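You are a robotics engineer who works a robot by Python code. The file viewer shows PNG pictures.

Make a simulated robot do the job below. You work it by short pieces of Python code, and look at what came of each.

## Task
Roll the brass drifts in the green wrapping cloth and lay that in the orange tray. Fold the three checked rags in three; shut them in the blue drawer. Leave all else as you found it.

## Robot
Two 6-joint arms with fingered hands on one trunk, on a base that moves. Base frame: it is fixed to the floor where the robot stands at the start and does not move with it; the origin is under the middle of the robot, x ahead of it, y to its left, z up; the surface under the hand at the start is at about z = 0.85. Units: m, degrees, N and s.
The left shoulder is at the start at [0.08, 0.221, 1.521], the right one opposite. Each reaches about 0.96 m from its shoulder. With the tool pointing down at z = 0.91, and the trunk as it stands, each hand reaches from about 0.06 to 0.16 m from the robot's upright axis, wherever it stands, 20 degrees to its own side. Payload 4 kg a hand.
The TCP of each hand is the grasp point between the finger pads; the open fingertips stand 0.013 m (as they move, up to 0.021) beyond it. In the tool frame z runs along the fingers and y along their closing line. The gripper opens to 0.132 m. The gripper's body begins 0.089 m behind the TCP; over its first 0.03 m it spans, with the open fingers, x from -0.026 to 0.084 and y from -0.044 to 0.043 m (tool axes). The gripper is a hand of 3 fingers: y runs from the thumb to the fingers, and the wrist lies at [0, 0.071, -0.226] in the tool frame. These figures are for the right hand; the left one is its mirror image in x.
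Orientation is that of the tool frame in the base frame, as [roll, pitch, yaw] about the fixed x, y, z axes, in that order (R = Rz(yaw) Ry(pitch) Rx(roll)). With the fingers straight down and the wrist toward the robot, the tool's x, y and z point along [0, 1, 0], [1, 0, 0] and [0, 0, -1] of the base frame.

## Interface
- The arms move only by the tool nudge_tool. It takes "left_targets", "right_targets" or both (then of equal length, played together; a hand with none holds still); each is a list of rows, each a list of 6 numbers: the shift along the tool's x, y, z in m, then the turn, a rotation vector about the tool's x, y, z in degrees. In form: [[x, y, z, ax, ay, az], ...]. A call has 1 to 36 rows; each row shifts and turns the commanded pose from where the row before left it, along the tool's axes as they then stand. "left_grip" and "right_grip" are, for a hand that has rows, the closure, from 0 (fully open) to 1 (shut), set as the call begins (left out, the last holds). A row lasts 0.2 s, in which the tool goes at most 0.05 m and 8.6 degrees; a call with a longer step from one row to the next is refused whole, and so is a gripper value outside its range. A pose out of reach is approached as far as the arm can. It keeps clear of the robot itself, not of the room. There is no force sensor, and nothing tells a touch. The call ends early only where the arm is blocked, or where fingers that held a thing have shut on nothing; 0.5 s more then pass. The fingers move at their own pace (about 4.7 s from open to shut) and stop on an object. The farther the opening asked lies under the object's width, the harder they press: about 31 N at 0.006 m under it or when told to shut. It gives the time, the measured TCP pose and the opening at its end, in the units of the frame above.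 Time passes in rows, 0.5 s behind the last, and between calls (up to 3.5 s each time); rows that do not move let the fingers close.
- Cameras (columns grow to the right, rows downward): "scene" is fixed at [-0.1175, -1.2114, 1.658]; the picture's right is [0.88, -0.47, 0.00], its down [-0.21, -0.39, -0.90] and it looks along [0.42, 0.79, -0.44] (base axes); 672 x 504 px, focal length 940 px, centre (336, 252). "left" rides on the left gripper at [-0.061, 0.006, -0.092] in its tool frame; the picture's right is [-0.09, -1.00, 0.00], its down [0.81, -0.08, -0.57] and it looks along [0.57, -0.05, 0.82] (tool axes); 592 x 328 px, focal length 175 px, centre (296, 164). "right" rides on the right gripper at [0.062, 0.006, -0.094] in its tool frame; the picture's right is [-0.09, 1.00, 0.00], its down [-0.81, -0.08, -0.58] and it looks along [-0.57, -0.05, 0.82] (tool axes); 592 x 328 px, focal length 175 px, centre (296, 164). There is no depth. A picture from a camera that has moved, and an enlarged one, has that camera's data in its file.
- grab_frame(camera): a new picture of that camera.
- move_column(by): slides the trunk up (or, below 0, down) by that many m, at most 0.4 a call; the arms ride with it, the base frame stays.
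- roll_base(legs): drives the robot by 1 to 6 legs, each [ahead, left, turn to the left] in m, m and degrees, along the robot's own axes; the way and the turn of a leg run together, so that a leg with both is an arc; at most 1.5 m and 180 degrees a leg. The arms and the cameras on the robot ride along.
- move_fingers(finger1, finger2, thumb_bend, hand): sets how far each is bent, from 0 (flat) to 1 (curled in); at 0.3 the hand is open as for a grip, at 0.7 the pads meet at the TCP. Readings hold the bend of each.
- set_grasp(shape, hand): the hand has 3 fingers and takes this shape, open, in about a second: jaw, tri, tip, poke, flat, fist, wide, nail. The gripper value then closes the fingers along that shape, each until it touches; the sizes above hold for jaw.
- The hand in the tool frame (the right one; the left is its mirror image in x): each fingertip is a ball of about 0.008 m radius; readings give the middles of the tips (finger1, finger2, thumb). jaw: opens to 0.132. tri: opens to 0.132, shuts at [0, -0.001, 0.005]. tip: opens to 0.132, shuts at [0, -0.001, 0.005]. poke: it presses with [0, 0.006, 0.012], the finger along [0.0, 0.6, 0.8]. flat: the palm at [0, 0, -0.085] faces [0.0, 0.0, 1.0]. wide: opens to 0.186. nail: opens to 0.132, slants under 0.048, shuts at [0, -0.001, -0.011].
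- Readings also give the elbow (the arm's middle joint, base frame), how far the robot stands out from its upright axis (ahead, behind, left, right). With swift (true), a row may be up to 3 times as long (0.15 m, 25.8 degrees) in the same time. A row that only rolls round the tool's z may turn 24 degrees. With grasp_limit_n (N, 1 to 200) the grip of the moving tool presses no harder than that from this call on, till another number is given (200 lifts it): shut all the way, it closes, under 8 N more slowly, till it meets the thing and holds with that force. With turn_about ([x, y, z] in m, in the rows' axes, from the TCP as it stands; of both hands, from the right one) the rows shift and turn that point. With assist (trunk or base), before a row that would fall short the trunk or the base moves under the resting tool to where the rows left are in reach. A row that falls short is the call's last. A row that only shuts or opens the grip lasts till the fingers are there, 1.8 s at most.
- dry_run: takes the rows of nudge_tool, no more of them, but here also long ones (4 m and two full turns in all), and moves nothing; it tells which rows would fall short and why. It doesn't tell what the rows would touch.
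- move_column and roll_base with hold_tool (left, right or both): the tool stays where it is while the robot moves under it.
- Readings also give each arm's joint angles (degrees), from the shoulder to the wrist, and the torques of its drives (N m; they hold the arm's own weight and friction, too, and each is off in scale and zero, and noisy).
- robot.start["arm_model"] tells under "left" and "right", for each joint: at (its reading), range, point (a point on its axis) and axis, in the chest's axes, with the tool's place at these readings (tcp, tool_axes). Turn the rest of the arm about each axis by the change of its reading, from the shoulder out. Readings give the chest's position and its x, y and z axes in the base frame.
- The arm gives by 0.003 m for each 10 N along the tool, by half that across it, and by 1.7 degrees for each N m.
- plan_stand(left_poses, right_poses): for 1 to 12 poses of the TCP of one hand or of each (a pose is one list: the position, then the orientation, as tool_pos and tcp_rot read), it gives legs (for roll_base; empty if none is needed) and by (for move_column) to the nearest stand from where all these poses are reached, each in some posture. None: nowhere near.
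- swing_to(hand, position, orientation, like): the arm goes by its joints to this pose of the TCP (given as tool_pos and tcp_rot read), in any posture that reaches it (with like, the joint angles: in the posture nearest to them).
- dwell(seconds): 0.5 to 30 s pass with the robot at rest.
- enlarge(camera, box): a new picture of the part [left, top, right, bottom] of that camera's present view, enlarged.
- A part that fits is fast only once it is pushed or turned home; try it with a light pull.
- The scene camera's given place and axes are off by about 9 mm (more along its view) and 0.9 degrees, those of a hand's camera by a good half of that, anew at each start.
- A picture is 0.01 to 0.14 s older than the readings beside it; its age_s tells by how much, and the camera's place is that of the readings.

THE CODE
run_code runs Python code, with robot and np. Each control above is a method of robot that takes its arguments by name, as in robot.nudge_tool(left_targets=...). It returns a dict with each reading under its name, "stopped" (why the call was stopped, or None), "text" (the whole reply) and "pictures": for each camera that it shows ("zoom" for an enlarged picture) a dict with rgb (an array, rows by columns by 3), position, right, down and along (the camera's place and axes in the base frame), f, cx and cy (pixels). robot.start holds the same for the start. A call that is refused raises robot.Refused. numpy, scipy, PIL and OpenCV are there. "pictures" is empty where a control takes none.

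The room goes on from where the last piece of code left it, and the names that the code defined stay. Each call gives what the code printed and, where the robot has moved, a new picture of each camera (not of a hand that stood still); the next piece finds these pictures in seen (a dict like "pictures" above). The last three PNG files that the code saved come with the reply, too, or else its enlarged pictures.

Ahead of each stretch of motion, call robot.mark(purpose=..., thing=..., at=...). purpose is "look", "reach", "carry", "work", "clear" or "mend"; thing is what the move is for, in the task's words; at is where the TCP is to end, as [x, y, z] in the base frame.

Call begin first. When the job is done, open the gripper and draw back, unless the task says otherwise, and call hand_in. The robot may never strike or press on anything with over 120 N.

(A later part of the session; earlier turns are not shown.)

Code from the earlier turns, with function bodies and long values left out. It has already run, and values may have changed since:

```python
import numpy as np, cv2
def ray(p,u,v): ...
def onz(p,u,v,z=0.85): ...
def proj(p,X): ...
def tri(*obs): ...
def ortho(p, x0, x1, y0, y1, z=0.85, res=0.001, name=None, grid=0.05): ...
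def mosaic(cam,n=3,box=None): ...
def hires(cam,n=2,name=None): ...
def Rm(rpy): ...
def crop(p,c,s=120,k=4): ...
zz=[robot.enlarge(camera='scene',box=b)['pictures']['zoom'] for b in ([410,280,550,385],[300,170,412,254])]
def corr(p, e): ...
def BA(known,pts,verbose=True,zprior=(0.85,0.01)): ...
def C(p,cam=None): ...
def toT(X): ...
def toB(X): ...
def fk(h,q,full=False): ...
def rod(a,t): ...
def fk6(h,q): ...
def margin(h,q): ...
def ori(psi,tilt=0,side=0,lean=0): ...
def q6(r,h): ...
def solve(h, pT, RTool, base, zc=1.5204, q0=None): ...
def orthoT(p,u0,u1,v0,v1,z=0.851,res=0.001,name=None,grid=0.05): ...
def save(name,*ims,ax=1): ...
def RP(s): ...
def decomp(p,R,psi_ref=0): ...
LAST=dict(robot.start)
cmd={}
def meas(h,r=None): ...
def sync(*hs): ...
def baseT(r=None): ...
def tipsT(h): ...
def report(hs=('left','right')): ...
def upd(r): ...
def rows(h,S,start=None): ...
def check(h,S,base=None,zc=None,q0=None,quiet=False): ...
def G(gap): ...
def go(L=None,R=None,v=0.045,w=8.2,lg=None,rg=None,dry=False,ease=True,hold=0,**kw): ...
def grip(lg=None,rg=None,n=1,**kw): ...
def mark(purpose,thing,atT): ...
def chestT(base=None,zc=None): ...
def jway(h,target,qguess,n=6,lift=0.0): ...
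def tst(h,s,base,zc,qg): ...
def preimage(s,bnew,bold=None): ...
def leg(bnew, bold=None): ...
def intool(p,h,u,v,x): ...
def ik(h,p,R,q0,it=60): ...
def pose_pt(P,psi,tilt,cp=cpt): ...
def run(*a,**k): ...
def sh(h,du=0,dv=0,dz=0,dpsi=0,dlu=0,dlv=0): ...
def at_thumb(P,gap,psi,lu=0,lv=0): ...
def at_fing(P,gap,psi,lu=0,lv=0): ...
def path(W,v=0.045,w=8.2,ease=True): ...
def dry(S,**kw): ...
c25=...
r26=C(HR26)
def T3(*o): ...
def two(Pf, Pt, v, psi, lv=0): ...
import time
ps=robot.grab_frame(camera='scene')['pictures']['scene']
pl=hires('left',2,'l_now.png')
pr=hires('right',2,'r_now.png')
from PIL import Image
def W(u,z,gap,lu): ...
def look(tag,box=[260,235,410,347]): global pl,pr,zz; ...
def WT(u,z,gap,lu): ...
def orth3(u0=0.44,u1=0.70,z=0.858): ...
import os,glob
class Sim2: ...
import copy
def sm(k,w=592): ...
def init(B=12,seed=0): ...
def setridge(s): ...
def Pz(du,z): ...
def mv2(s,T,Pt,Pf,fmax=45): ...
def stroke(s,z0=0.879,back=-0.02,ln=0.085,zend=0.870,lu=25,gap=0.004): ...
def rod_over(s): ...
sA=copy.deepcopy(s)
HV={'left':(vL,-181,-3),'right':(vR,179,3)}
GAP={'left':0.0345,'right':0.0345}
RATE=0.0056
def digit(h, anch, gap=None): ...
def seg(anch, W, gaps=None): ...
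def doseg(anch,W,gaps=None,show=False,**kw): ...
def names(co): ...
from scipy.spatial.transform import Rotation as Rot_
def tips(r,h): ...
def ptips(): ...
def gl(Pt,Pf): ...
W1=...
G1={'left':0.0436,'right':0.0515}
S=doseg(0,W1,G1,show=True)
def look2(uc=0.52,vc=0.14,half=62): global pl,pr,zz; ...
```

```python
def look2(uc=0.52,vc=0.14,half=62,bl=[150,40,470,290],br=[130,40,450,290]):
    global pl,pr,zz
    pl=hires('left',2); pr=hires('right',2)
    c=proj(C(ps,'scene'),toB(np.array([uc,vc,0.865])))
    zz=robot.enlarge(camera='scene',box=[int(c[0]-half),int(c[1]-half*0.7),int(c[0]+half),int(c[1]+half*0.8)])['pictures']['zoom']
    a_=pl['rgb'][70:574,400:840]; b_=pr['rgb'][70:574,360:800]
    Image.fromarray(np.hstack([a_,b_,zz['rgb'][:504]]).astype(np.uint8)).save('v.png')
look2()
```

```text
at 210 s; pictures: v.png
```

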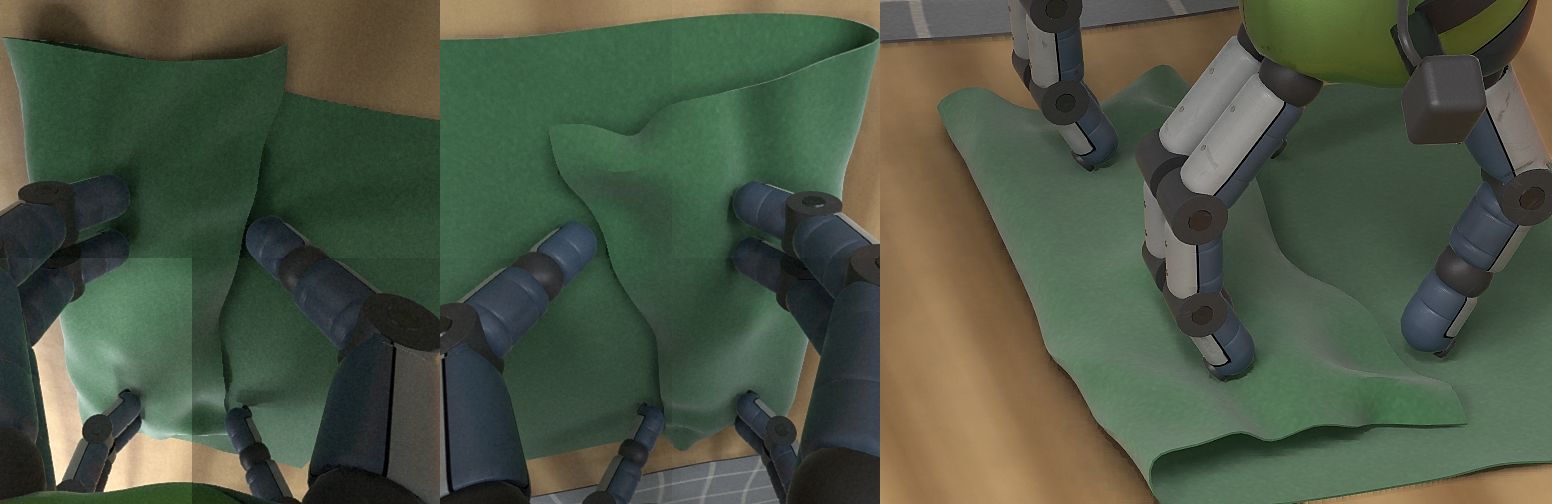

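```python
print(T3((C(pl,'left'),686,116),(C(zz,'scene'),285,66)),T3((C(pr,'right'),470,195),(C(zz,'scene'),587,423)))
def o3(u0,u1,z,v0=0.0,v1=0.28):
    ims=[np.array(orthoT(C(p_,c_),u0,u1,v0,v1,z=z,res=0.00025,grid=0.01)) for p_,c_ in((pl,'left'),(pr,'right'),(zz,'scene'))]
    Image.fromarray(np.clip(np.vstack(ims)*1.5,0,255).astype(np.uint8)).save('v.png')
o3(0.51,0.585,0.857)
```

```text
(array([0.5453, 0.2729, 0.8571]), [0.0039, 0.0039]) (array([0.5641, 0.0299, 0.852 ]), [0.0007, 0.0007])
at 210 s; pictures: v.png
```

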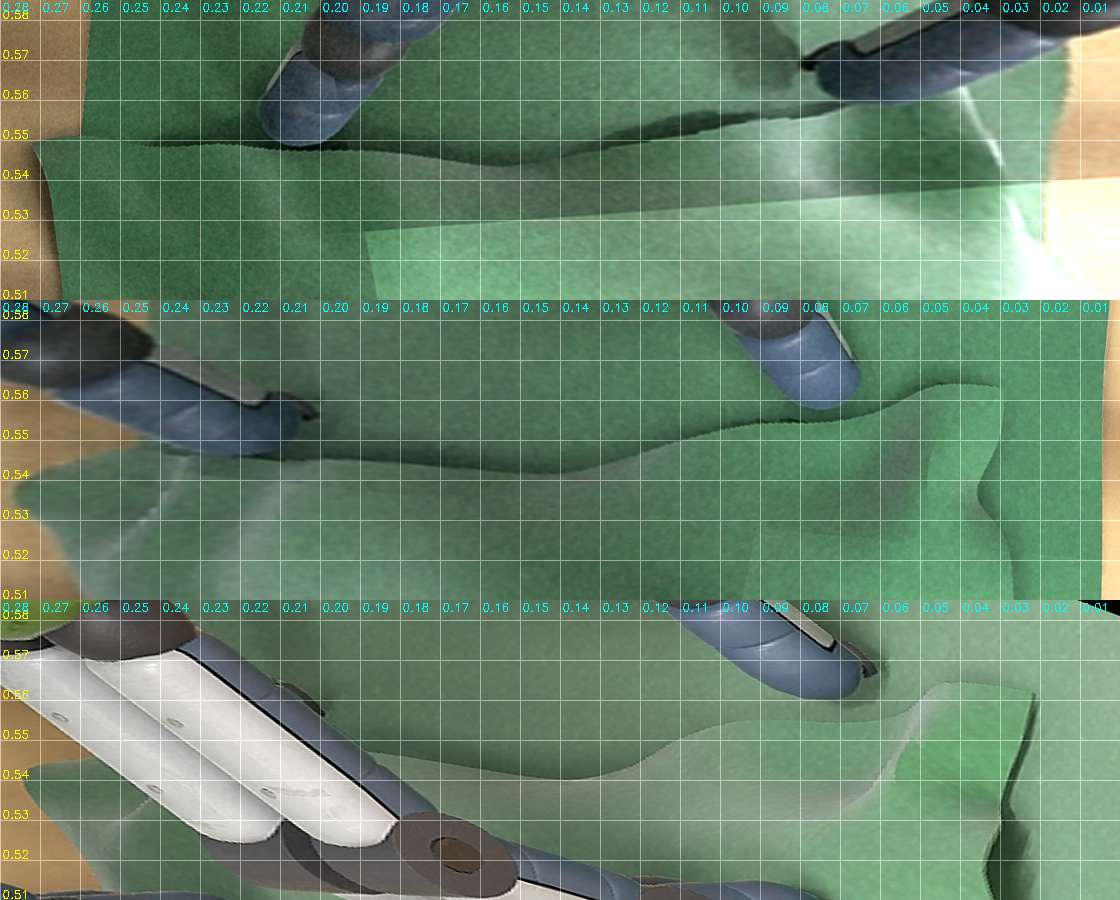

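```python
def seg(anch,W,gaps=None):
    # W[h]=[(u,z,z_other,rows),...] way of the thumb (0) or fingers (1) and the height of the other side
    S={}
    for h,w in W.items():
        v_,psi,lv=HV[h]; f=at_thumb if anch==0 else at_fing; p=np.r_[digit(h,anch),digit(h,1-anch)[1]]; g0=GAP[h]; g1=g0 if gaps is None else gaps[h]; out=[];k=0
        for (u,z,zo,n) in w:
            q=np.array([u,z,zo])
            for i in range(1,n+1):
                k+=1; c=p+(q-p)*i/n; g_=g0+np.clip(g1-g0,-RATE*k,RATE*k); dz=(c[1]-c[2])*(1 if anch==0 else -1)
                out.append(f(np.array([c[0],v_,c[1]]),g_,psi,np.degrees(np.arcsin(dz/(g_+0.0168))),lv))
            p=q
        S[h]=out
    return S
W2={'left':[(0.497,0.8733,0.8612,1),(0.500,0.8733,0.8612,4)],'right':[(0.499,0.8733,0.8612,1),(0.501,0.8733,0.8612,4)]}; G2={'left':0.0205,'right':0.0205}
W2={h:w+[(w[-1][0],0.8733,0.8615,1)] for h,w in W2.items()}
S=doseg(1,W2,G2,show=True)
doseg(1,W2,G2); ptips(); look2()
```

```text
left [[0.5244, 0.8722, -12.7562], [0.5224, 0.8722, -14.2371], [0.5204, 0.8722, -16.1124], [0.5185, 0.8721, -18.5675], [0.5189, 0.8721, -18.929], [0.5189, 0.8723, -18.4426]]
right [[0.5303, 0.8722, -11.1269], [0.5281, 0.8722, -12.2342], [0.5258, 0.8722, -13.5888], [0.5236, 0.8722, -15.2848], [0.5213, 0.8721, -17.4725], [0.5199, 0.8723, -18.4426]]
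left fingers [0.5058 0.2091 0.8739] thumb [0.528  0.2087 0.8693]
right fingers [0.5078 0.0712 0.8756] thumb [0.5295 0.0712 0.8711]
at 212 s; pictures: scene, right, left, v.png
```

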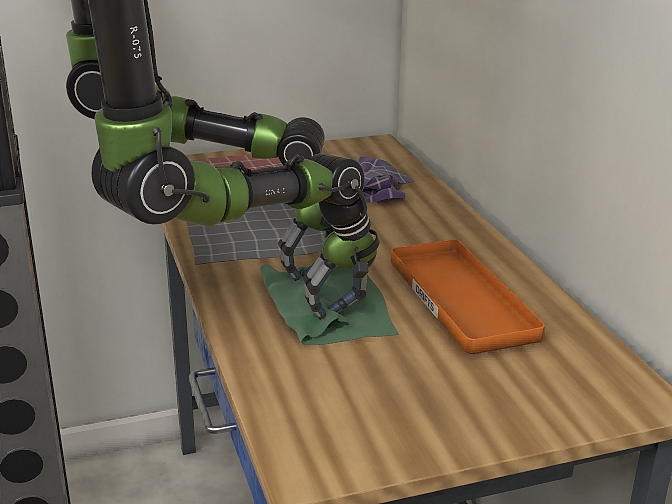

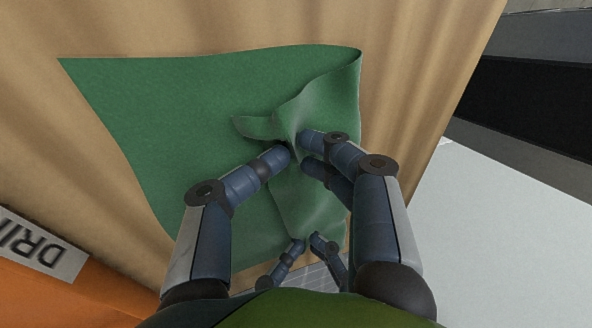

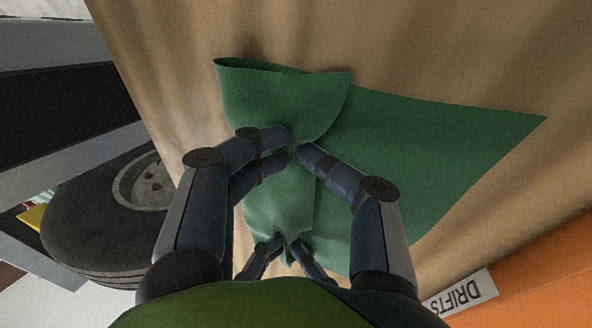

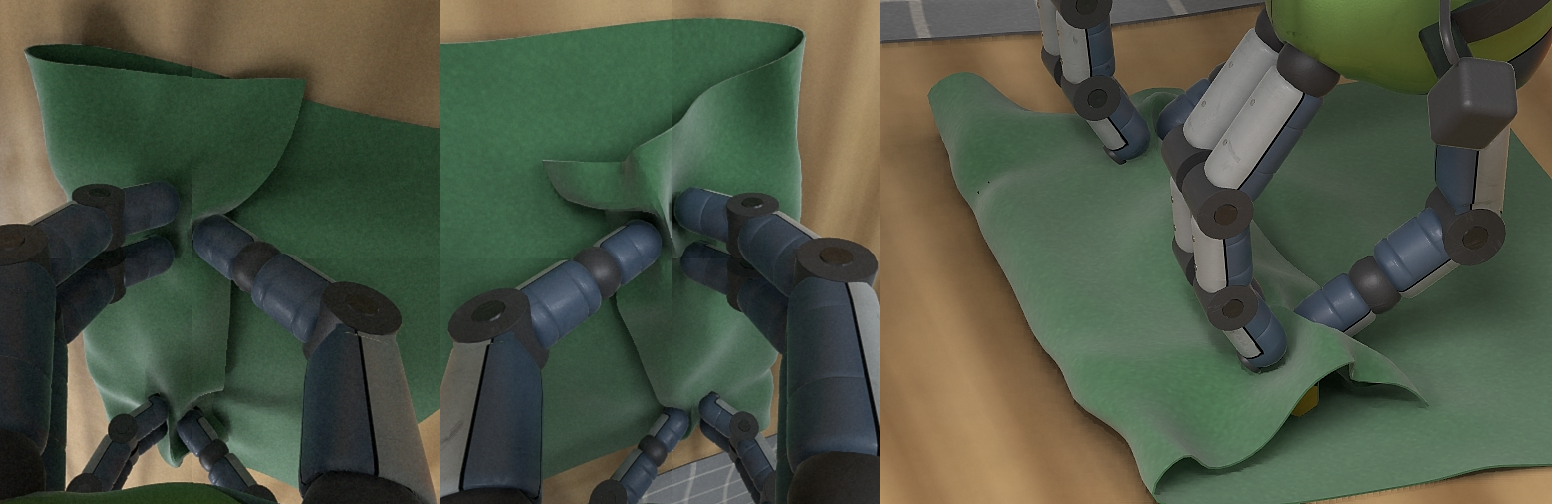

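```python
print(LAST['text'][:1500]); report(); print(G(0.0205),G(0.0436),G(0.0345))
o3(0.45,0.585,0.862)
```

```text
time: 211.7
left_tool_pos: [0.5483, 0.1111, 0.8737]
left_tcp_rot: [161.4, -3.5, -100.7]
left_finger_gap: 0.0152
left_shape: jaw
left_bend: [0.68, 0.68, 0.67]
left_fingertips: [[-0.0116, 0.0125, 0.0033], [0.0119, 0.0124, 0.0046], [0.0002, -0.0101, 0.0013]]
left_joint angles: [-23.5, -4.6, 0.0, 85.2, -6.1, -59.6, -154.0]
left_joint torques: [0.38, 5.22, 0.26, 5.88, 0.01, 0.27, -0.04]
left_elbow: [0.28, 0.309, 1.204]
right_tool_pos: [0.5256, -0.0251, 0.8751]
right_tcp_rot: [161.5, 2.8, -102.0]
right_finger_gap: 0.0131
right_shape: jaw
right_bend: [0.68, 0.68, 0.67]
right_fingertips: [[0.0122, 0.0121, 0.004], [-0.0117, 0.014, 0.0037], [-0.0001, -0.009, 0.0012]]
right_joint angles: [-24.5, -4.1, 0.0, 84.9, -8.0, -60.4, -150.7]
right_joint torques: [0.88, 6.72, 0.46, 4.16, 0.35, -0.46, -0.11]
right_elbow: [0.205, -0.118, 1.204]
left joints allow a turn about the tool's z of: [10.0, -110.0]
right joints allow a turn about the tool's z of: [110.0, -10.0]
trunk travel left (down, up): [-0.833, 0.007]
robot x, y, heading: [0.1529, 0.1078, -10.9]
stands out: [0.48, 0.29, 0.32, 0.32]
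chest position: [0.157, 0.1104, 1.5806]
chest axes: [[0.9837, -0.1797, -0.0013], [0.1797, 0.9837, 0.0], [0.0013, -0.0002, 1.0]]
t 211.7 stopped: None base [ 0.1307  0.1339 -0.4   ] chest z 1.5806
left meas [   0.5189    0.2092    0.8737 -180.7733  -18.6229   -3.3111] err mm [-0.   0.6  1.4] gap 0.0152 tipz [0.8738 0.874  0.8693] q [-23.5, -4.6, 0.0, 85.2, -6.1, -59.6, -154.0] tq [0.38, 5.22, 0.26, 5.88, 0.01, 0.27, -0.04]
right meas [  0.5214   0.0711   0.8751 178.9561 -18.4301   3.1855] err mm [ 1.5 -0.5  2.8] gap 0.0131 tipz [0.8746 0.8766 0.8711] q [-24.5, -4.1, 0.0, 84.9, -8.0, -60.4, -150.7] tq [0.88, 6.72, 0.46, 4.16, 0.35, -0.46, -0.11]
0.8446969696969697 0.6696969696969697 0.7386363636363636
at 212 s; pictures: v.png
```

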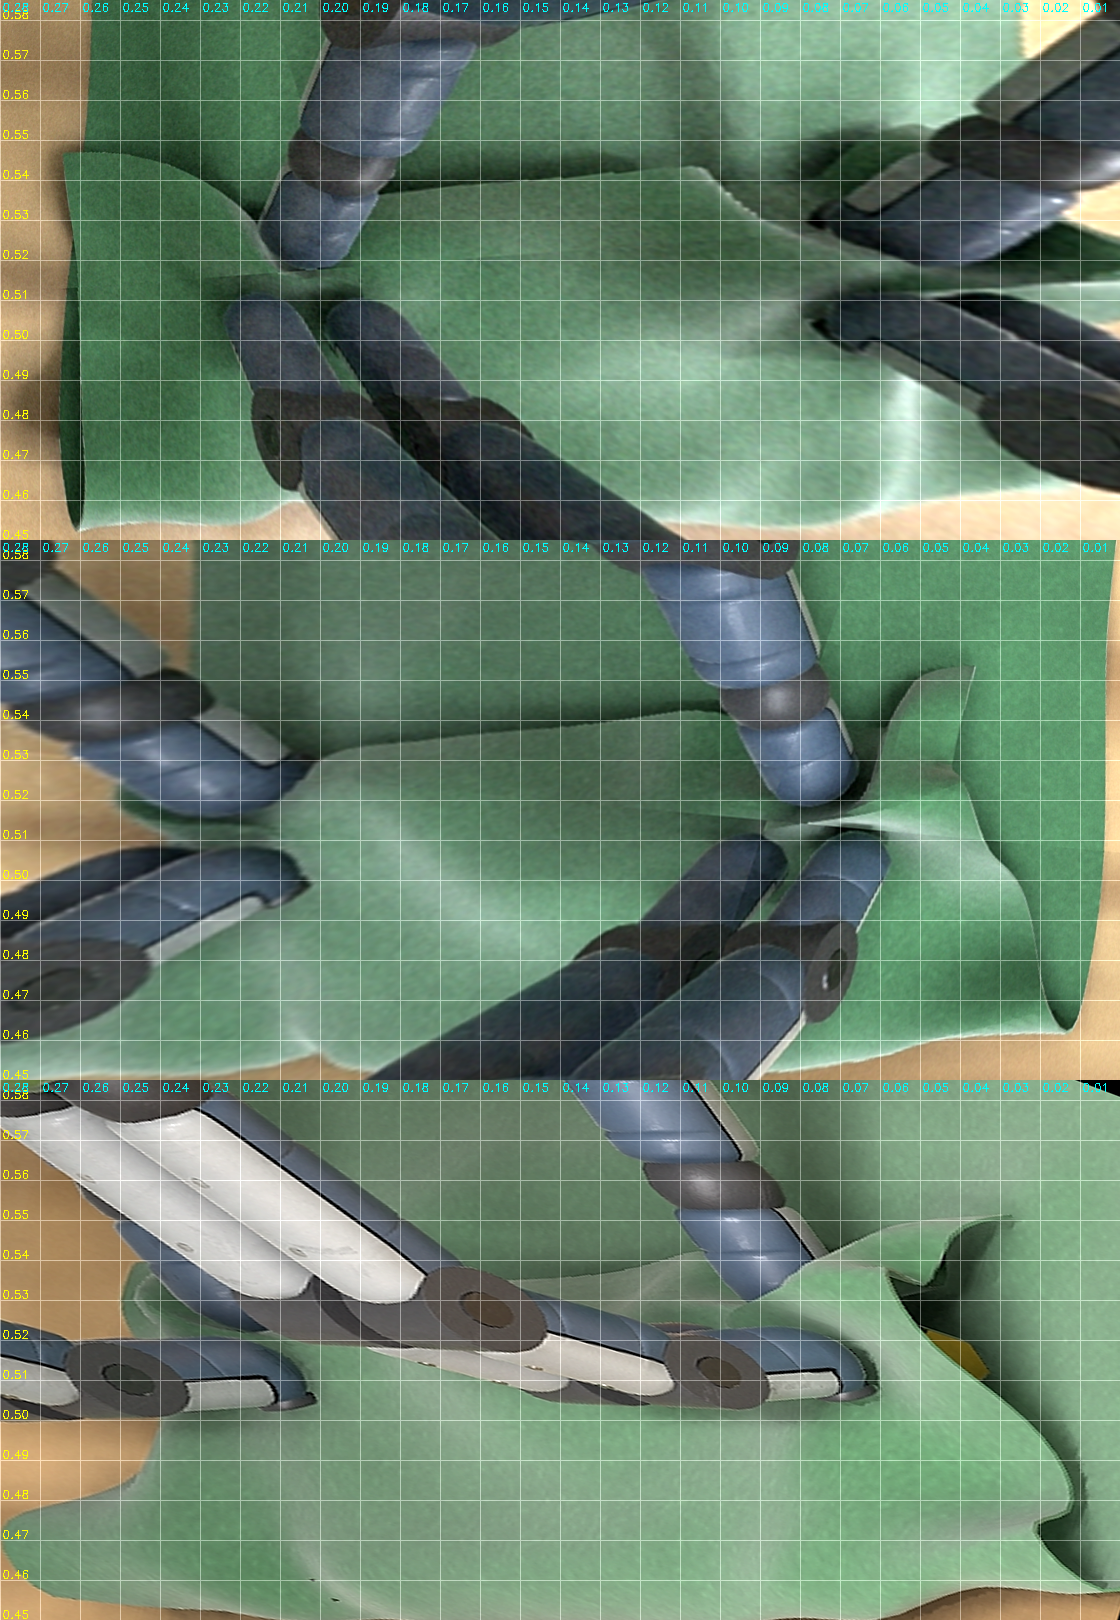

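```python
def valid(s): return np.arange(s.B)<11
base=copy.deepcopy(sA); base.fr=[]
mv2(base,0.2,[0.534,0.8645],[0.497,0.893]); mv2(base,0.4,[0.534,0.8645],[0.445,0.90]); base.fr=[]
def variant(zs,name):
    s=copy.deepcopy(base); T_=[0.534,0.8645]
    mv2(s,0.25,T_,zs[0]); mv2(s,0.8,T_,zs[1]); mv2(s,0.7,T_,zs[2]); s.fr.pop(0)
    mv2(s,0.5,[0.560,0.865],zs[3]); mv2(s,0.5,[0.590,0.867],zs[4]); s.fr.pop(-2)
    mv2(s,0.3,[0.61,0.89],[zs[4][0]+0.012,0.876]); mv2(s,0.6,[0.63,0.89],[zs[4][0]+0.05,0.874]); s.fr.pop(-2)
    s.draw(name,cases=range(0,11,2),u0=0.43,u1=0.65,h=0.075); print(name,s.turns()[:11],rod_over(s)[:11]); return s
v1=variant([[0.445,0.868],[0.482,0.876],[0.512,0.890],[0.530,0.888],[0.548,0.880]],'a.png')
v2=variant([[0.468,0.876],[0.495,0.878],[0.518,0.884],[0.535,0.883],[0.548,0.880]],'b.png')
```

```text
a.png [0.95 0.95 0.95 0.99 1.   1.   0.95 0.99 0.95 0.95 0.95] [0 0 0 0 0 0 0 0 0 0 0]
b.png [0.99 0.99 0.99 0.99 0.99 0.99 0.99 0.99 0.99 0.99 0.99] [0 0 0 0 0 0 0 0 0 0 0]
at 212 s; pictures: a.png, b.png
```

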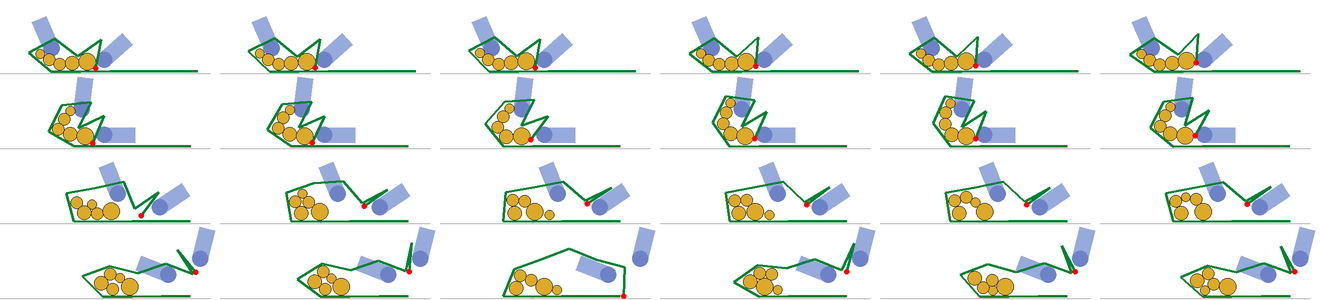

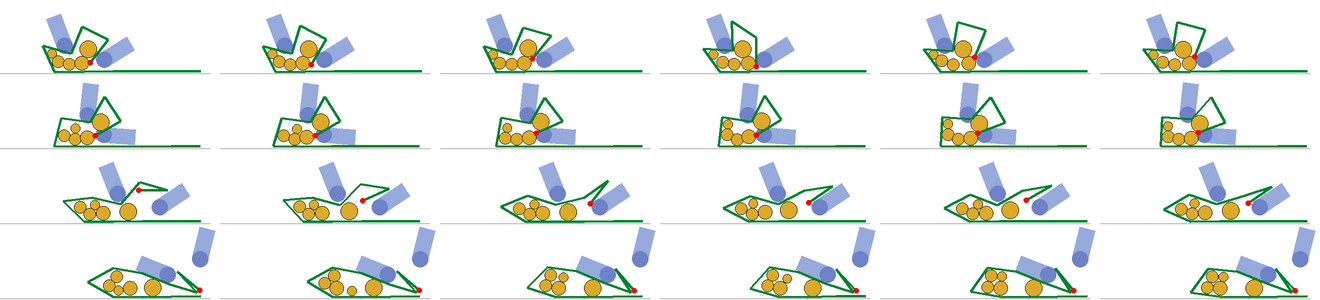

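```python
za=robot.enlarge(camera='left',box=[246,118,356,180])['pictures']['zoom']; zb=robot.enlarge(camera='right',box=[236,118,346,180])['pictures']['zoom']
zc=robot.enlarge(camera='left',box=[244,222,340,276])['pictures']['zoom']; zd=robot.enlarge(camera='right',box=[256,218,352,272])['pictures']['zoom']
def gam(p,g=0.6): a=p['rgb'].astype(float); a=a/np.percentile(a,99.5); return (np.clip(a,0,1)**g*255).astype(np.uint8)
Image.fromarray(np.vstack([np.hstack([gam(za),gam(zb)]),np.hstack([gam(zd),gam(zc)])])).save('v.png')
```

```text
at 213 s; pictures: v.png
```

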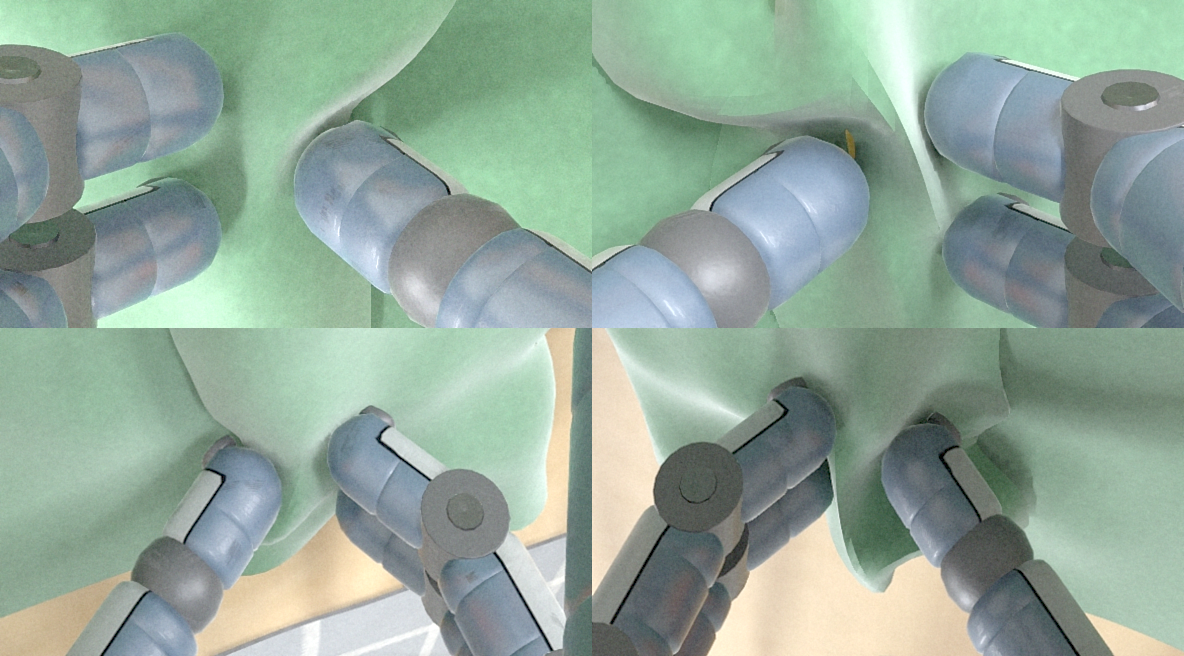

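```python
W3={h:[(0.538,0.8635,0.885,2),(0.538,0.8635,0.888,3),(0.538,0.8635,0.8715,2)] for h in HV}; G3={h:0.0465 for h in HV}
S=doseg(0,W3,G3,show=True)
doseg(0,W3,G3); ptips()
W4={h:[(0.538,0.8635,0.8722,2),(0.538,0.8635,0.8755,3)] for h in HV}; G4={h:0.019 for h in HV}
doseg(0,W4,G4); ptips(); report(); look2()
```

```text
left [[0.518, 0.875, -22.1685], [0.5175, 0.8781, -26.3146], [0.5145, 0.8786, -24.5758], [0.5116, 0.8791, -23.1809], [0.5098, 0.8796, -22.7708], [0.5079, 0.8756, -14.8752], [0.5065, 0.8715, -7.2606]]
right [[0.5185, 0.875, -22.217], [0.5175, 0.8781, -26.3146], [0.5145, 0.8786, -24.5758], [0.5116, 0.8792, -23.1809], [0.5098, 0.8797, -22.7708], [0.5079, 0.8757, -14.8752], [0.5065, 0.8716, -7.2606]]
left fingers [0.4738 0.2112 0.8732] thumb [0.5373 0.2089 0.8667]
right fingers [0.4736 0.0731 0.8739] thumb [0.5369 0.0717 0.8673]
left fingers [0.5067 0.2104 0.8751] thumb [0.537  0.2091 0.866 ]
right fingers [0.5113 0.0713 0.876 ] thumb [0.5307 0.0705 0.8733]
t 216.1 stopped: None base [ 0.1306  0.1338 -0.4   ] chest z 1.5805
left meas [   0.5218    0.2103    0.8741 -180.6672  -19.516    -3.1375] err mm [-0.1  0.8  0.7] gap 0.0196 tipz [0.8751 0.875  0.866 ] q [-23.1, -3.8, 0.0, 84.4, -5.7, -60.5, -154.7] tq [1.13, 7.54, 0.06, 6.88, 0.21, 0.09, -0.07]
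right meas [  0.523    0.0711   0.8751 178.6665 -19.5159   3.2084] err mm [ 1.1 -0.9  1.6] gap 0.0145 tipz [0.8755 0.8765 0.8733] q [-24.1, -3.3, 0.0, 84.1, -7.4, -61.4, -151.0] tq [-0.33, 8.78, 0.42, 5.67, 0.27, -0.29, -0.02]
at 216 s; pictures: scene, left, v.png
```

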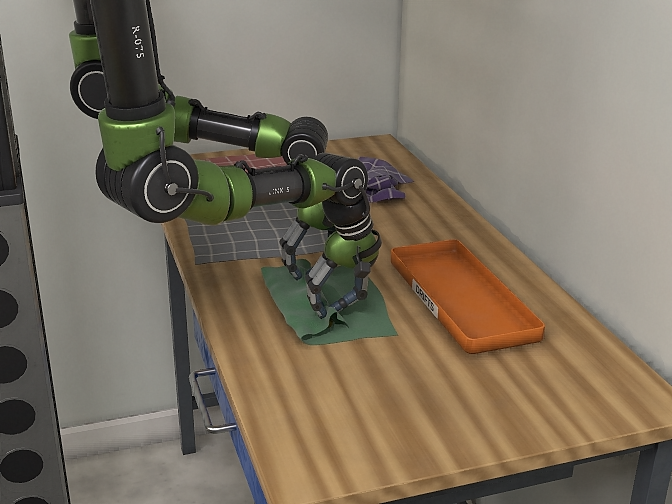

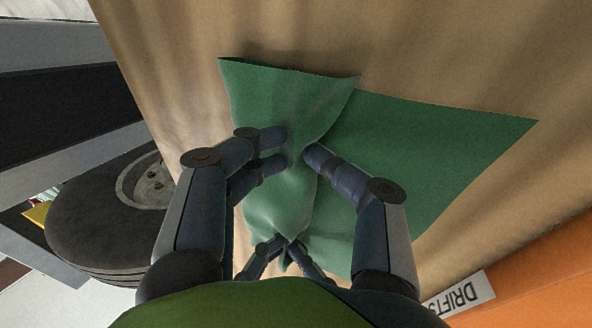

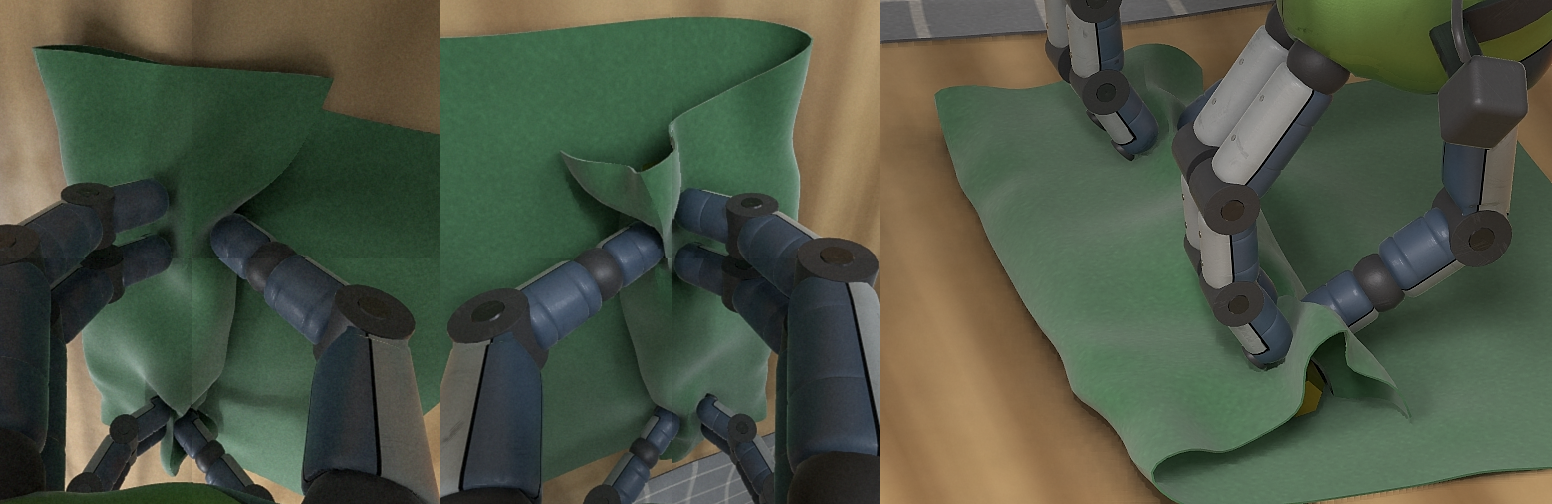

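```python
def pose_from_pic(p,h):
    if h=='right': Ct=np.array([[-0.09,1,0],[-0.81,-0.08,-0.58],[-0.57,-0.05,0.82]]).T; pt=np.array([0.062,0.006,-0.094])
    else: Ct=np.array([[-0.09,-1,0],[0.81,-0.08,-0.57],[0.57,-0.05,0.82]]).T; pt=np.array([-0.061,0.006,-0.092])
    Cb=np.array([p['right'],p['down'],p['along']]).T; R_=Cb@np.linalg.inv(Ct); pos=np.array(p['position'])-R_@pt
    d=lambda x: toT(pos+x)-toT(pos); y=d(R_[:,1]); z=d(R_[:,2])
    return np.round(toT(pos),3),round(np.degrees(np.arctan2(y[1],y[0]))),np.round(z,2)
for k in ['25','26','27']: print(k,pose_from_pic(globals()['HL'+k],'left'),pose_from_pic(globals()['HR'+k],'right'))
a=np.array(orthoT(c25,0.32,0.70,-0.04,0.30,z=0.853,res=0.0006,grid=0.02)); b=np.array(orthoT(r26,0.32,0.70,-0.04,0.30,z=0.866,res=0.0006,grid=0.02)); save('a.png',a,b)
```

```text
25 (array([0.383, 0.239, 0.885]), 89, array([-0.  , -0.01, -1.  ])) (array([0.38 , 0.042, 0.885]), 92, array([ 0.  , -0.01, -1.  ]))
26 (array([0.582, 0.246, 0.906]), 64, array([-0.14, -0.01, -0.99])) (array([0.58 , 0.036, 0.909]), 131, array([-0.21, -0.01, -0.97]))
27 (array([0.602, 0.239, 0.904]), 5, array([ 0.15,  0.  , -0.99])) (array([0.6  , 0.044, 0.904]), 178, array([-0.17, -0.  , -0.98]))
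at 216 s; pictures: a.png
```

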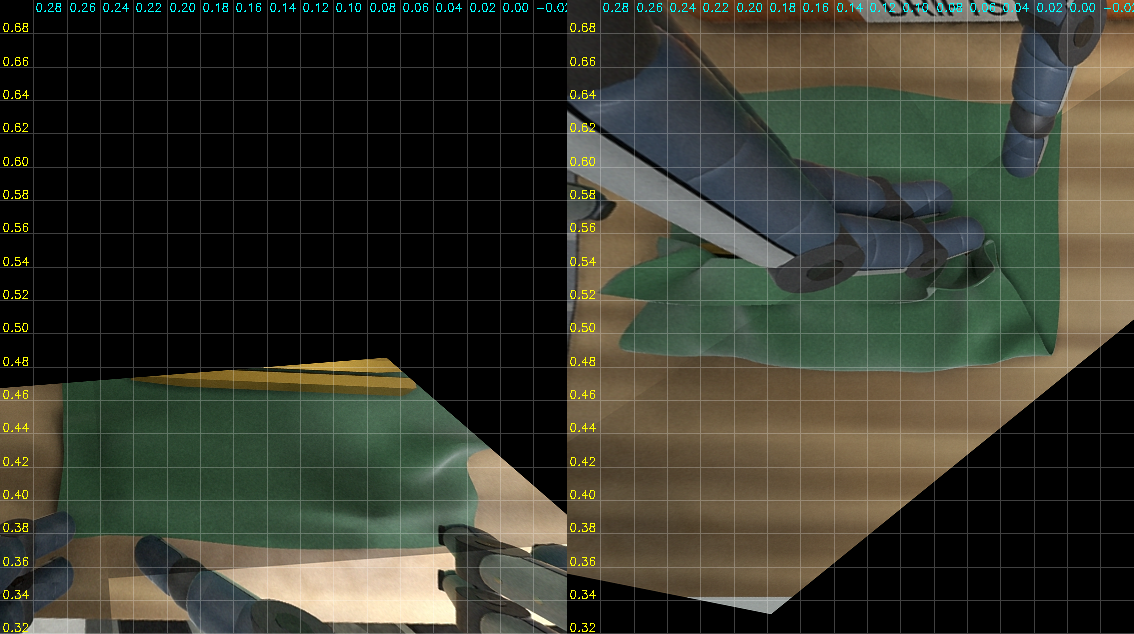

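```python
o_=np.array(orthoT(C(pl,'left'),0.56,0.68,-0.02,0.30,z=0.852,res=0.0005,grid=0.02)); o2_=np.array(orthoT(C(pr,'right'),0.56,0.68,-0.02,0.30,z=0.852,res=0.0005,grid=0.02)); save('o.png',o_,o2_)
W5={'left':[(0.528,0.8715,0.888,2),(0.511,0.8760,0.892,2),(0.510,0.886,0.900,1)],'right':[(0.522,0.8735,0.890,2),(0.500,0.8760,0.892,2),(0.499,0.886,0.900,1)]}; G5={h:0.029 for h in HV}
S=seg(0,W5,G5)
save_cmd={h:cmd[h].copy() for h in cmd}
for h in HV: cmd[h]=np.array(S[h][-1])
S2=path({'left':[np.array([0.56,0.218,0.912,-181,-6,0]),np.array([0.612,0.225,0.888,-180,0,0])],'right':[np.array([0.55,0.058,0.912,179,-6,0]),np.array([0.594,0.047,0.888,176,0,0])]},v=0.03)
for h in HV: cmd[h]=save_cmd[h]
S={h:np.vstack([np.array(S[h]),S2[h]]) for h in HV}
if dry(S):
    mark('work','roll the brass drifts in the green wrapping cloth (smooth the inner flap, reach for the free end)',[0.60,0.14,0.888])
    run(S,lg=G(0.029),rg=G(0.029)); GAP.update(G5); report(); look('b1',[255,240,405,352])
```

```text
left n 11 margins [17, 16, 17, 18, 19, 20, 20, 20, 21, 22, 23] qend [ -21.   -3.   84.  -19.  -45. -149.] max dq [1. 2. 5. 3. 5. 1.] elbow/wrist max u,v [0.23 0.37 0.54 0.22]
right n 11 margins [22, 22, 23, 24, 25, 25, 25, 25, 26, 29, 31] qend [ -24.   -4.   85.  -24.  -47. -141.] max dq [1. 2. 4. 3. 4. 3.] elbow/wrist max u,v [ 0.22 -0.08  0.53  0.06]
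every row is in reach
t 220.1 stopped: None base [ 0.1306  0.1338 -0.4   ] chest z 1.5805
left meas [   0.6116    0.2264    0.888  -180.1002   -0.2002   -0.0997] err mm [-0.4  1.4  0. ] gap 0.0283 tipz [0.8829 0.8817 0.8844] q [-22.0, -2.5, 0.0, 83.7, -19.5, -45.0, -148.9] tq [0.55, 8.18, 0.15, 8.16, -0.14, 0.66, 0.03]
right meas [  0.5936   0.0457   0.8881 176.0998  -0.2063  -0.0862] err mm [-0.4 -1.3  0.1] gap 0.0299 tipz [0.8835 0.8829 0.8837] q [-23.4, -5.0, 0.0, 86.3, -23.8, -47.4, -141.7] tq [0.12, 9.26, -0.3, 7.09, -0.28, 0.43, 0.09]
at 220 s; pictures: scene, right, left, l_b1.png, r_b1.png, s_b1.png
```

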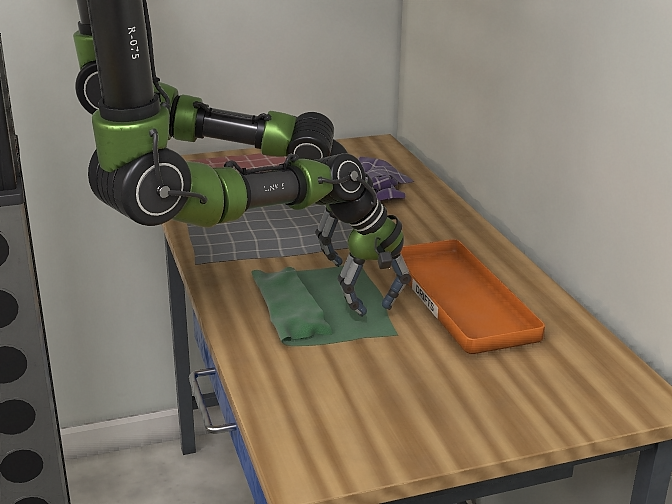

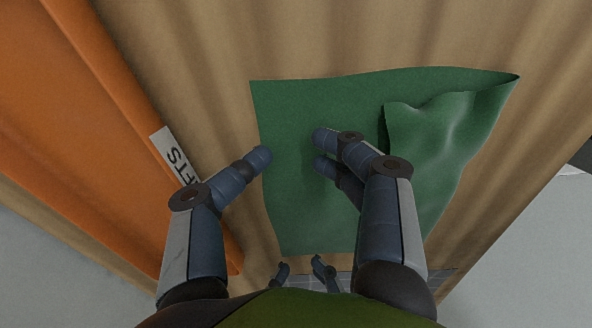

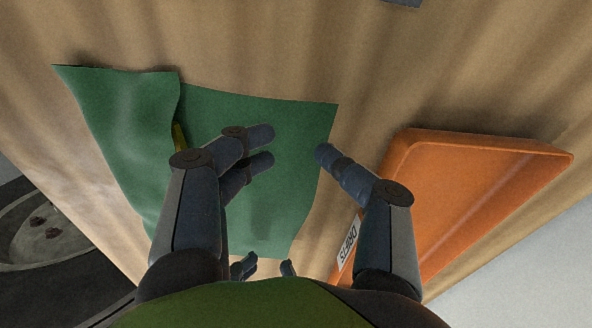

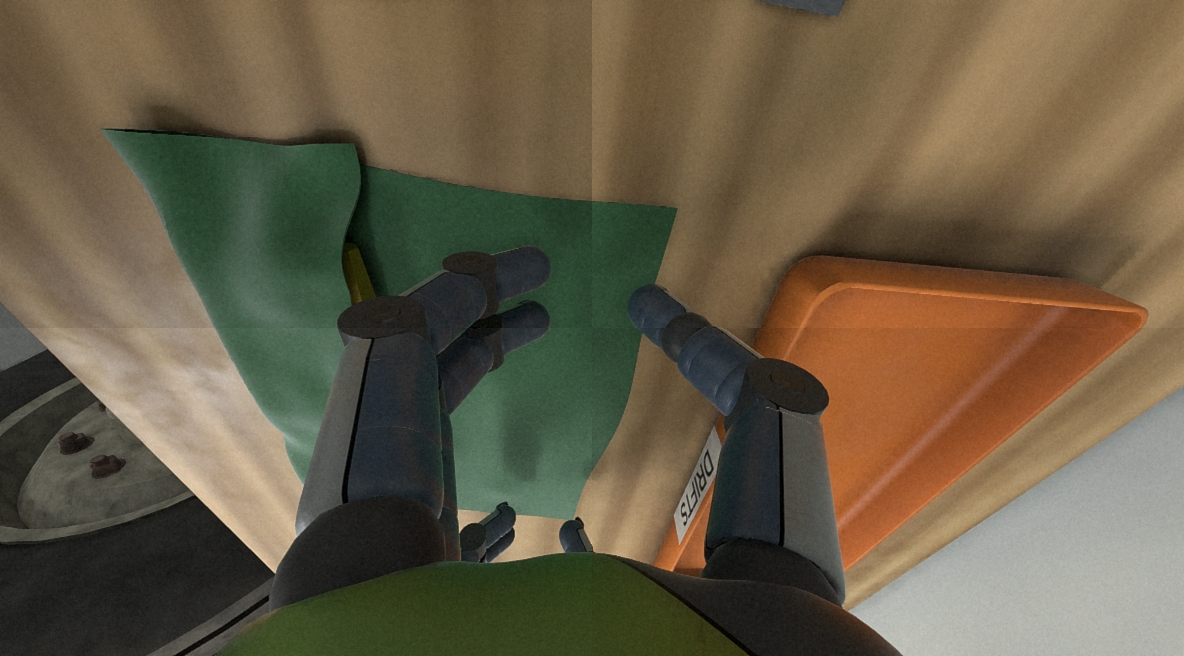

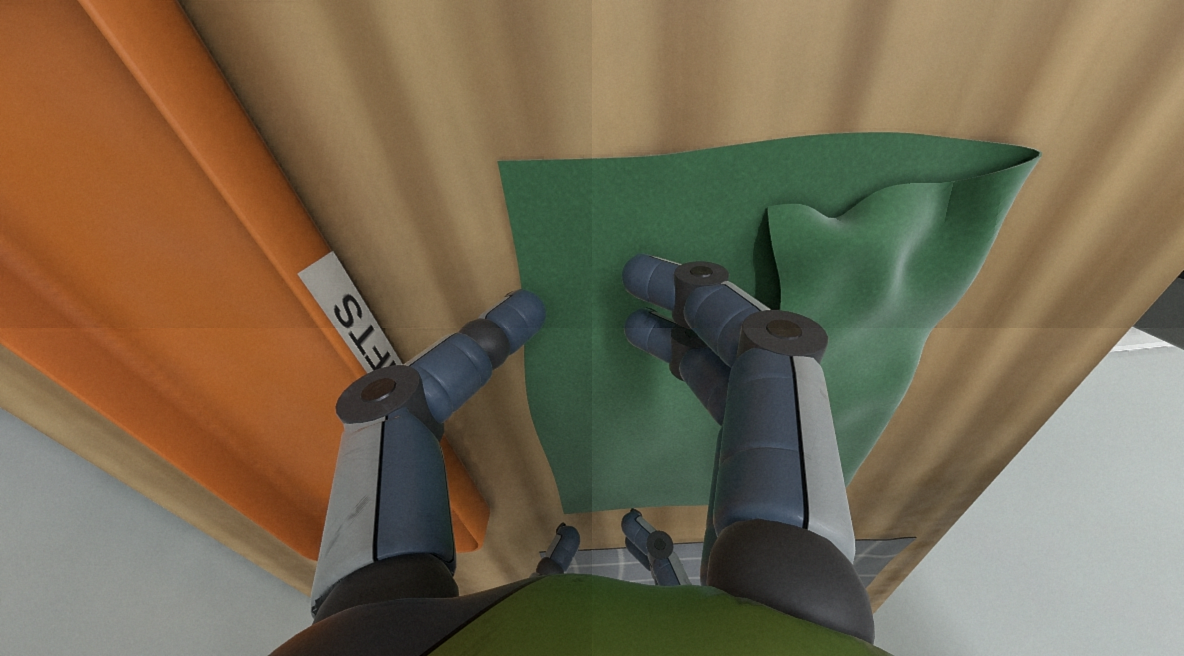

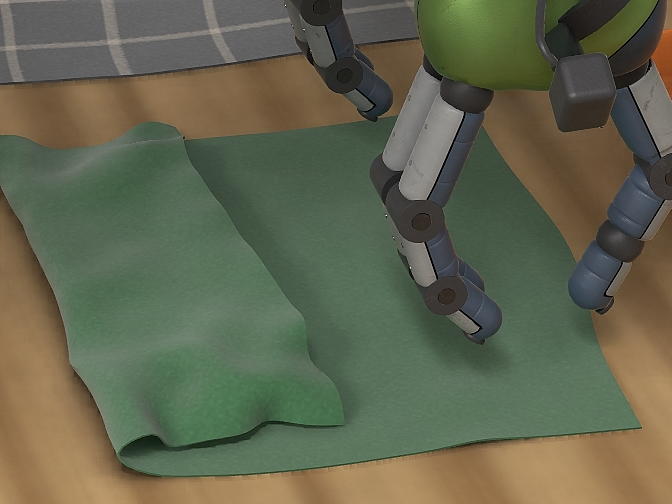

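```python
orth3(0.40,0.68,0.853)
```

```text
at 220 s; pictures: o12.png, o3.png
```

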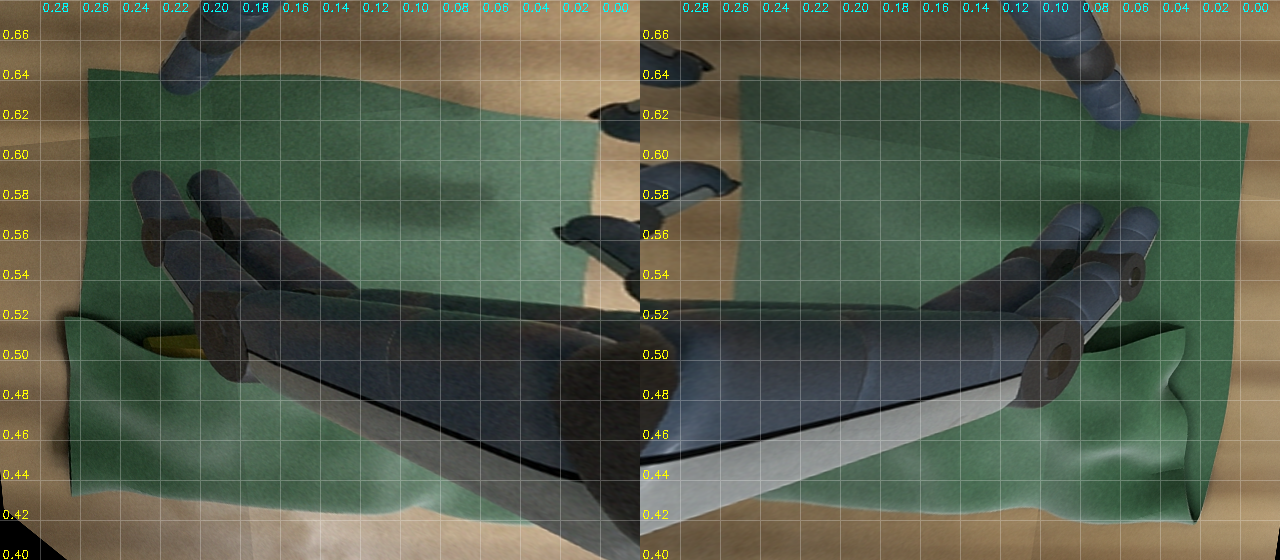

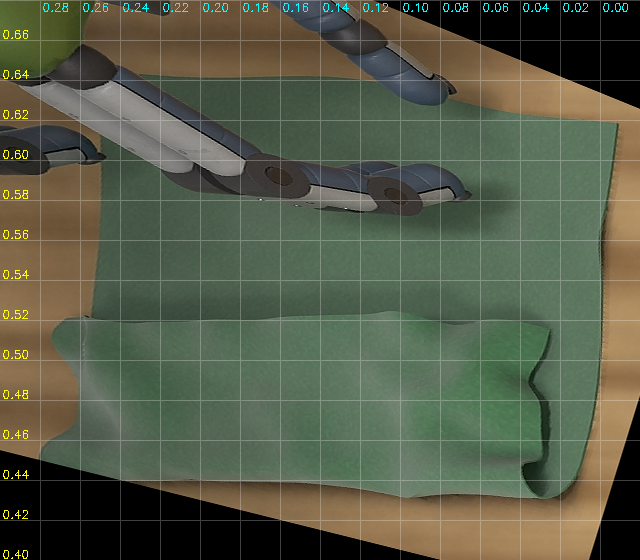

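```python
mark('reach','green wrapping cloth, free end',[0.60,0.13,0.862])
go(L=[[0.614,0.226,0.872,-180,0,0],[0.614,0.226,0.862,-180,0,0]],R=[[0.593,0.036,0.872,176,0,0],[0.593,0.036,0.862,176,0,0]],v=[0.012,0.006])
S={h:np.array([cmd[h]+np.array([-0.012*min(1,k/5),0,0,0,0,0]) for k in range(1,8)]) for h in HV}
run(S,lg=1.0,rg=1.0,grasp_limit_n=25); report(); look2(0.58)
```

```text
t 223.6 stopped: None base [ 0.1306  0.1338 -0.4   ] chest z 1.5807
left meas [   0.6007    0.227     0.8653 -180.0999    0.0998   -0.1002] err mm [-1.3  1.   3.3] gap 0.0 tipz [0.8593 0.8593 0.8613] q [-22.4, -2.8, 0.0, 79.8, -21.5, -41.2, -146.1] tq [0.74, 6.47, 0.3, 4.88, -0.15, 0.36, -0.01]
right meas [  0.5812   0.0356   0.8665 176.2001   0.0932  -0.1064] err mm [ 0.2 -0.4  4.5] gap 0.0 tipz [0.8591 0.8591 0.8608] q [-22.4, -6.1, 0.0, 83.5, -24.7, -43.1, -140.7] tq [1.13, 4.35, -0.23, 3.65, -0.1, -0.05, -0.06]
at 224 s; pictures: scene, right, left, v.png
```

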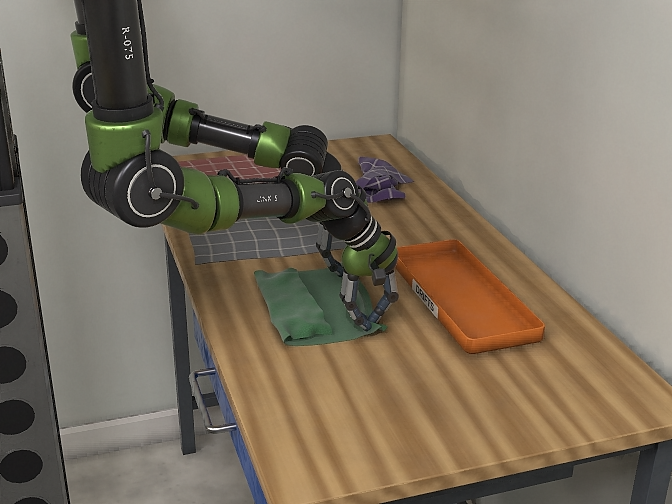

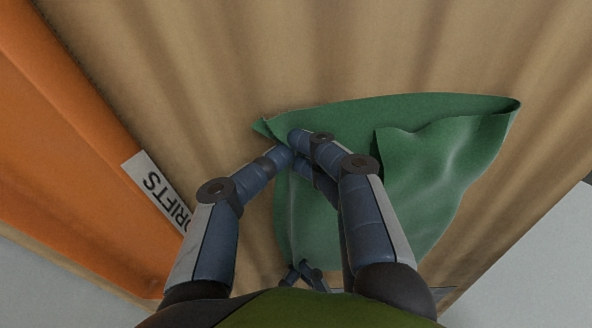

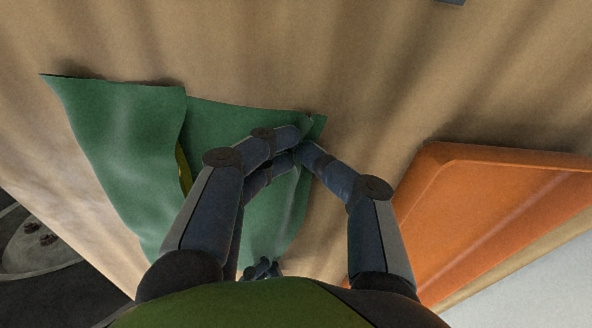

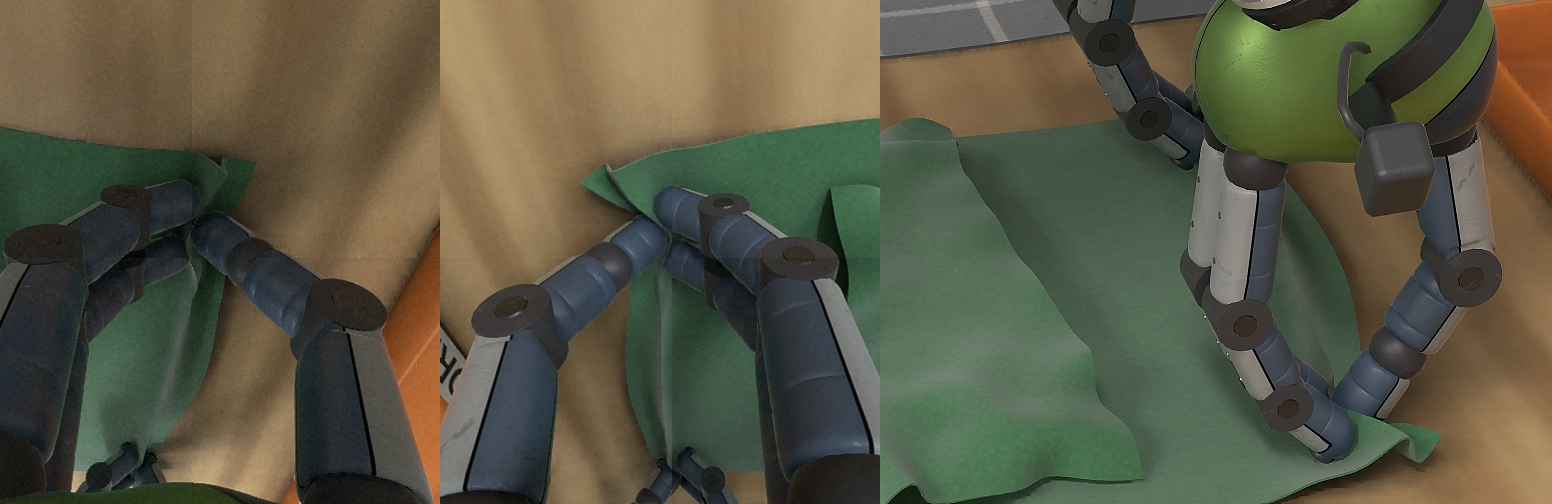

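```python
def C2(u,z,v_,psi,lu):  # pose from the middle of the fingertips
    a=np.radians(lu); return [u-0.005*np.sin(a),v_,z+0.005*np.cos(a),psi,lu,0]
L=[C2(u,z,0.228,-180,lu) for u,z,lu in [(0.598,0.875,2),(0.575,0.900,8),(0.535,0.916,15),(0.49,0.914,22),(0.455,0.902,27),(0.436,0.892,30)]]
R=[C2(u,z,0.033,176,lu) for u,z,lu in [(0.577,0.875,2),(0.558,0.897,8),(0.522,0.910,15),(0.478,0.909,22),(0.444,0.900,27),(0.424,0.892,30)]]
S=path({'left':L,'right':R},v=0.02)
if dry(S):
    mark('work','roll the brass drifts in the green wrapping cloth (wrap the free end round)',[0.43,0.13,0.895])
    run(S); report(); look('b2',[225,240,375,352])
```

```text
left n 12 margins [25, 27, 31, 37, 43, 44, 41, 38, 36, 35, 35, 35] qend [-71. -31.  96. -78. -65. -71.] max dq [ 9.  4.  5.  9.  8. 10.] elbow/wrist max u,v [0.23 0.51 0.53 0.23]
right n 12 margins [32, 34, 38, 44, 46, 43, 40, 38, 36, 35, 35, 33] qend [-74. -31.  96. -77. -70. -67.] max dq [ 9.  3.  5.  8.  8. 10.] elbow/wrist max u,v [ 0.21 -0.09  0.51  0.04]
every row is in reach
t 226.6 stopped: None base [ 0.1307  0.1339 -0.4   ] chest z 1.5805
left meas [   0.4335    0.2269    0.8968 -180.0193   30.0996   -0.3244] err mm [ 0.  -1.1  0.5] gap 0.0 tipz [0.8897 0.8899 0.8972] q [-70.3, -30.0, 0.0, 94.8, -79.1, -64.1, -70.5] tq [2.49, -4.99, 0.32, 5.44, -0.45, -1.15, -0.47]
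right meas [  0.4219   0.0339   0.8976 176.0166  29.773    0.234 ] err mm [0.4 0.9 1.3] gap 0.0 tipz [0.8904 0.8908 0.8971] q [-73.6, -31.7, 0.0, 95.9, -76.8, -69.5, -66.7] tq [1.95, -6.95, 0.11, 4.27, -0.37, -1.4, -0.34]
at 227 s; pictures: scene, right, left, l_b2.png, r_b2.png, s_b2.png
```

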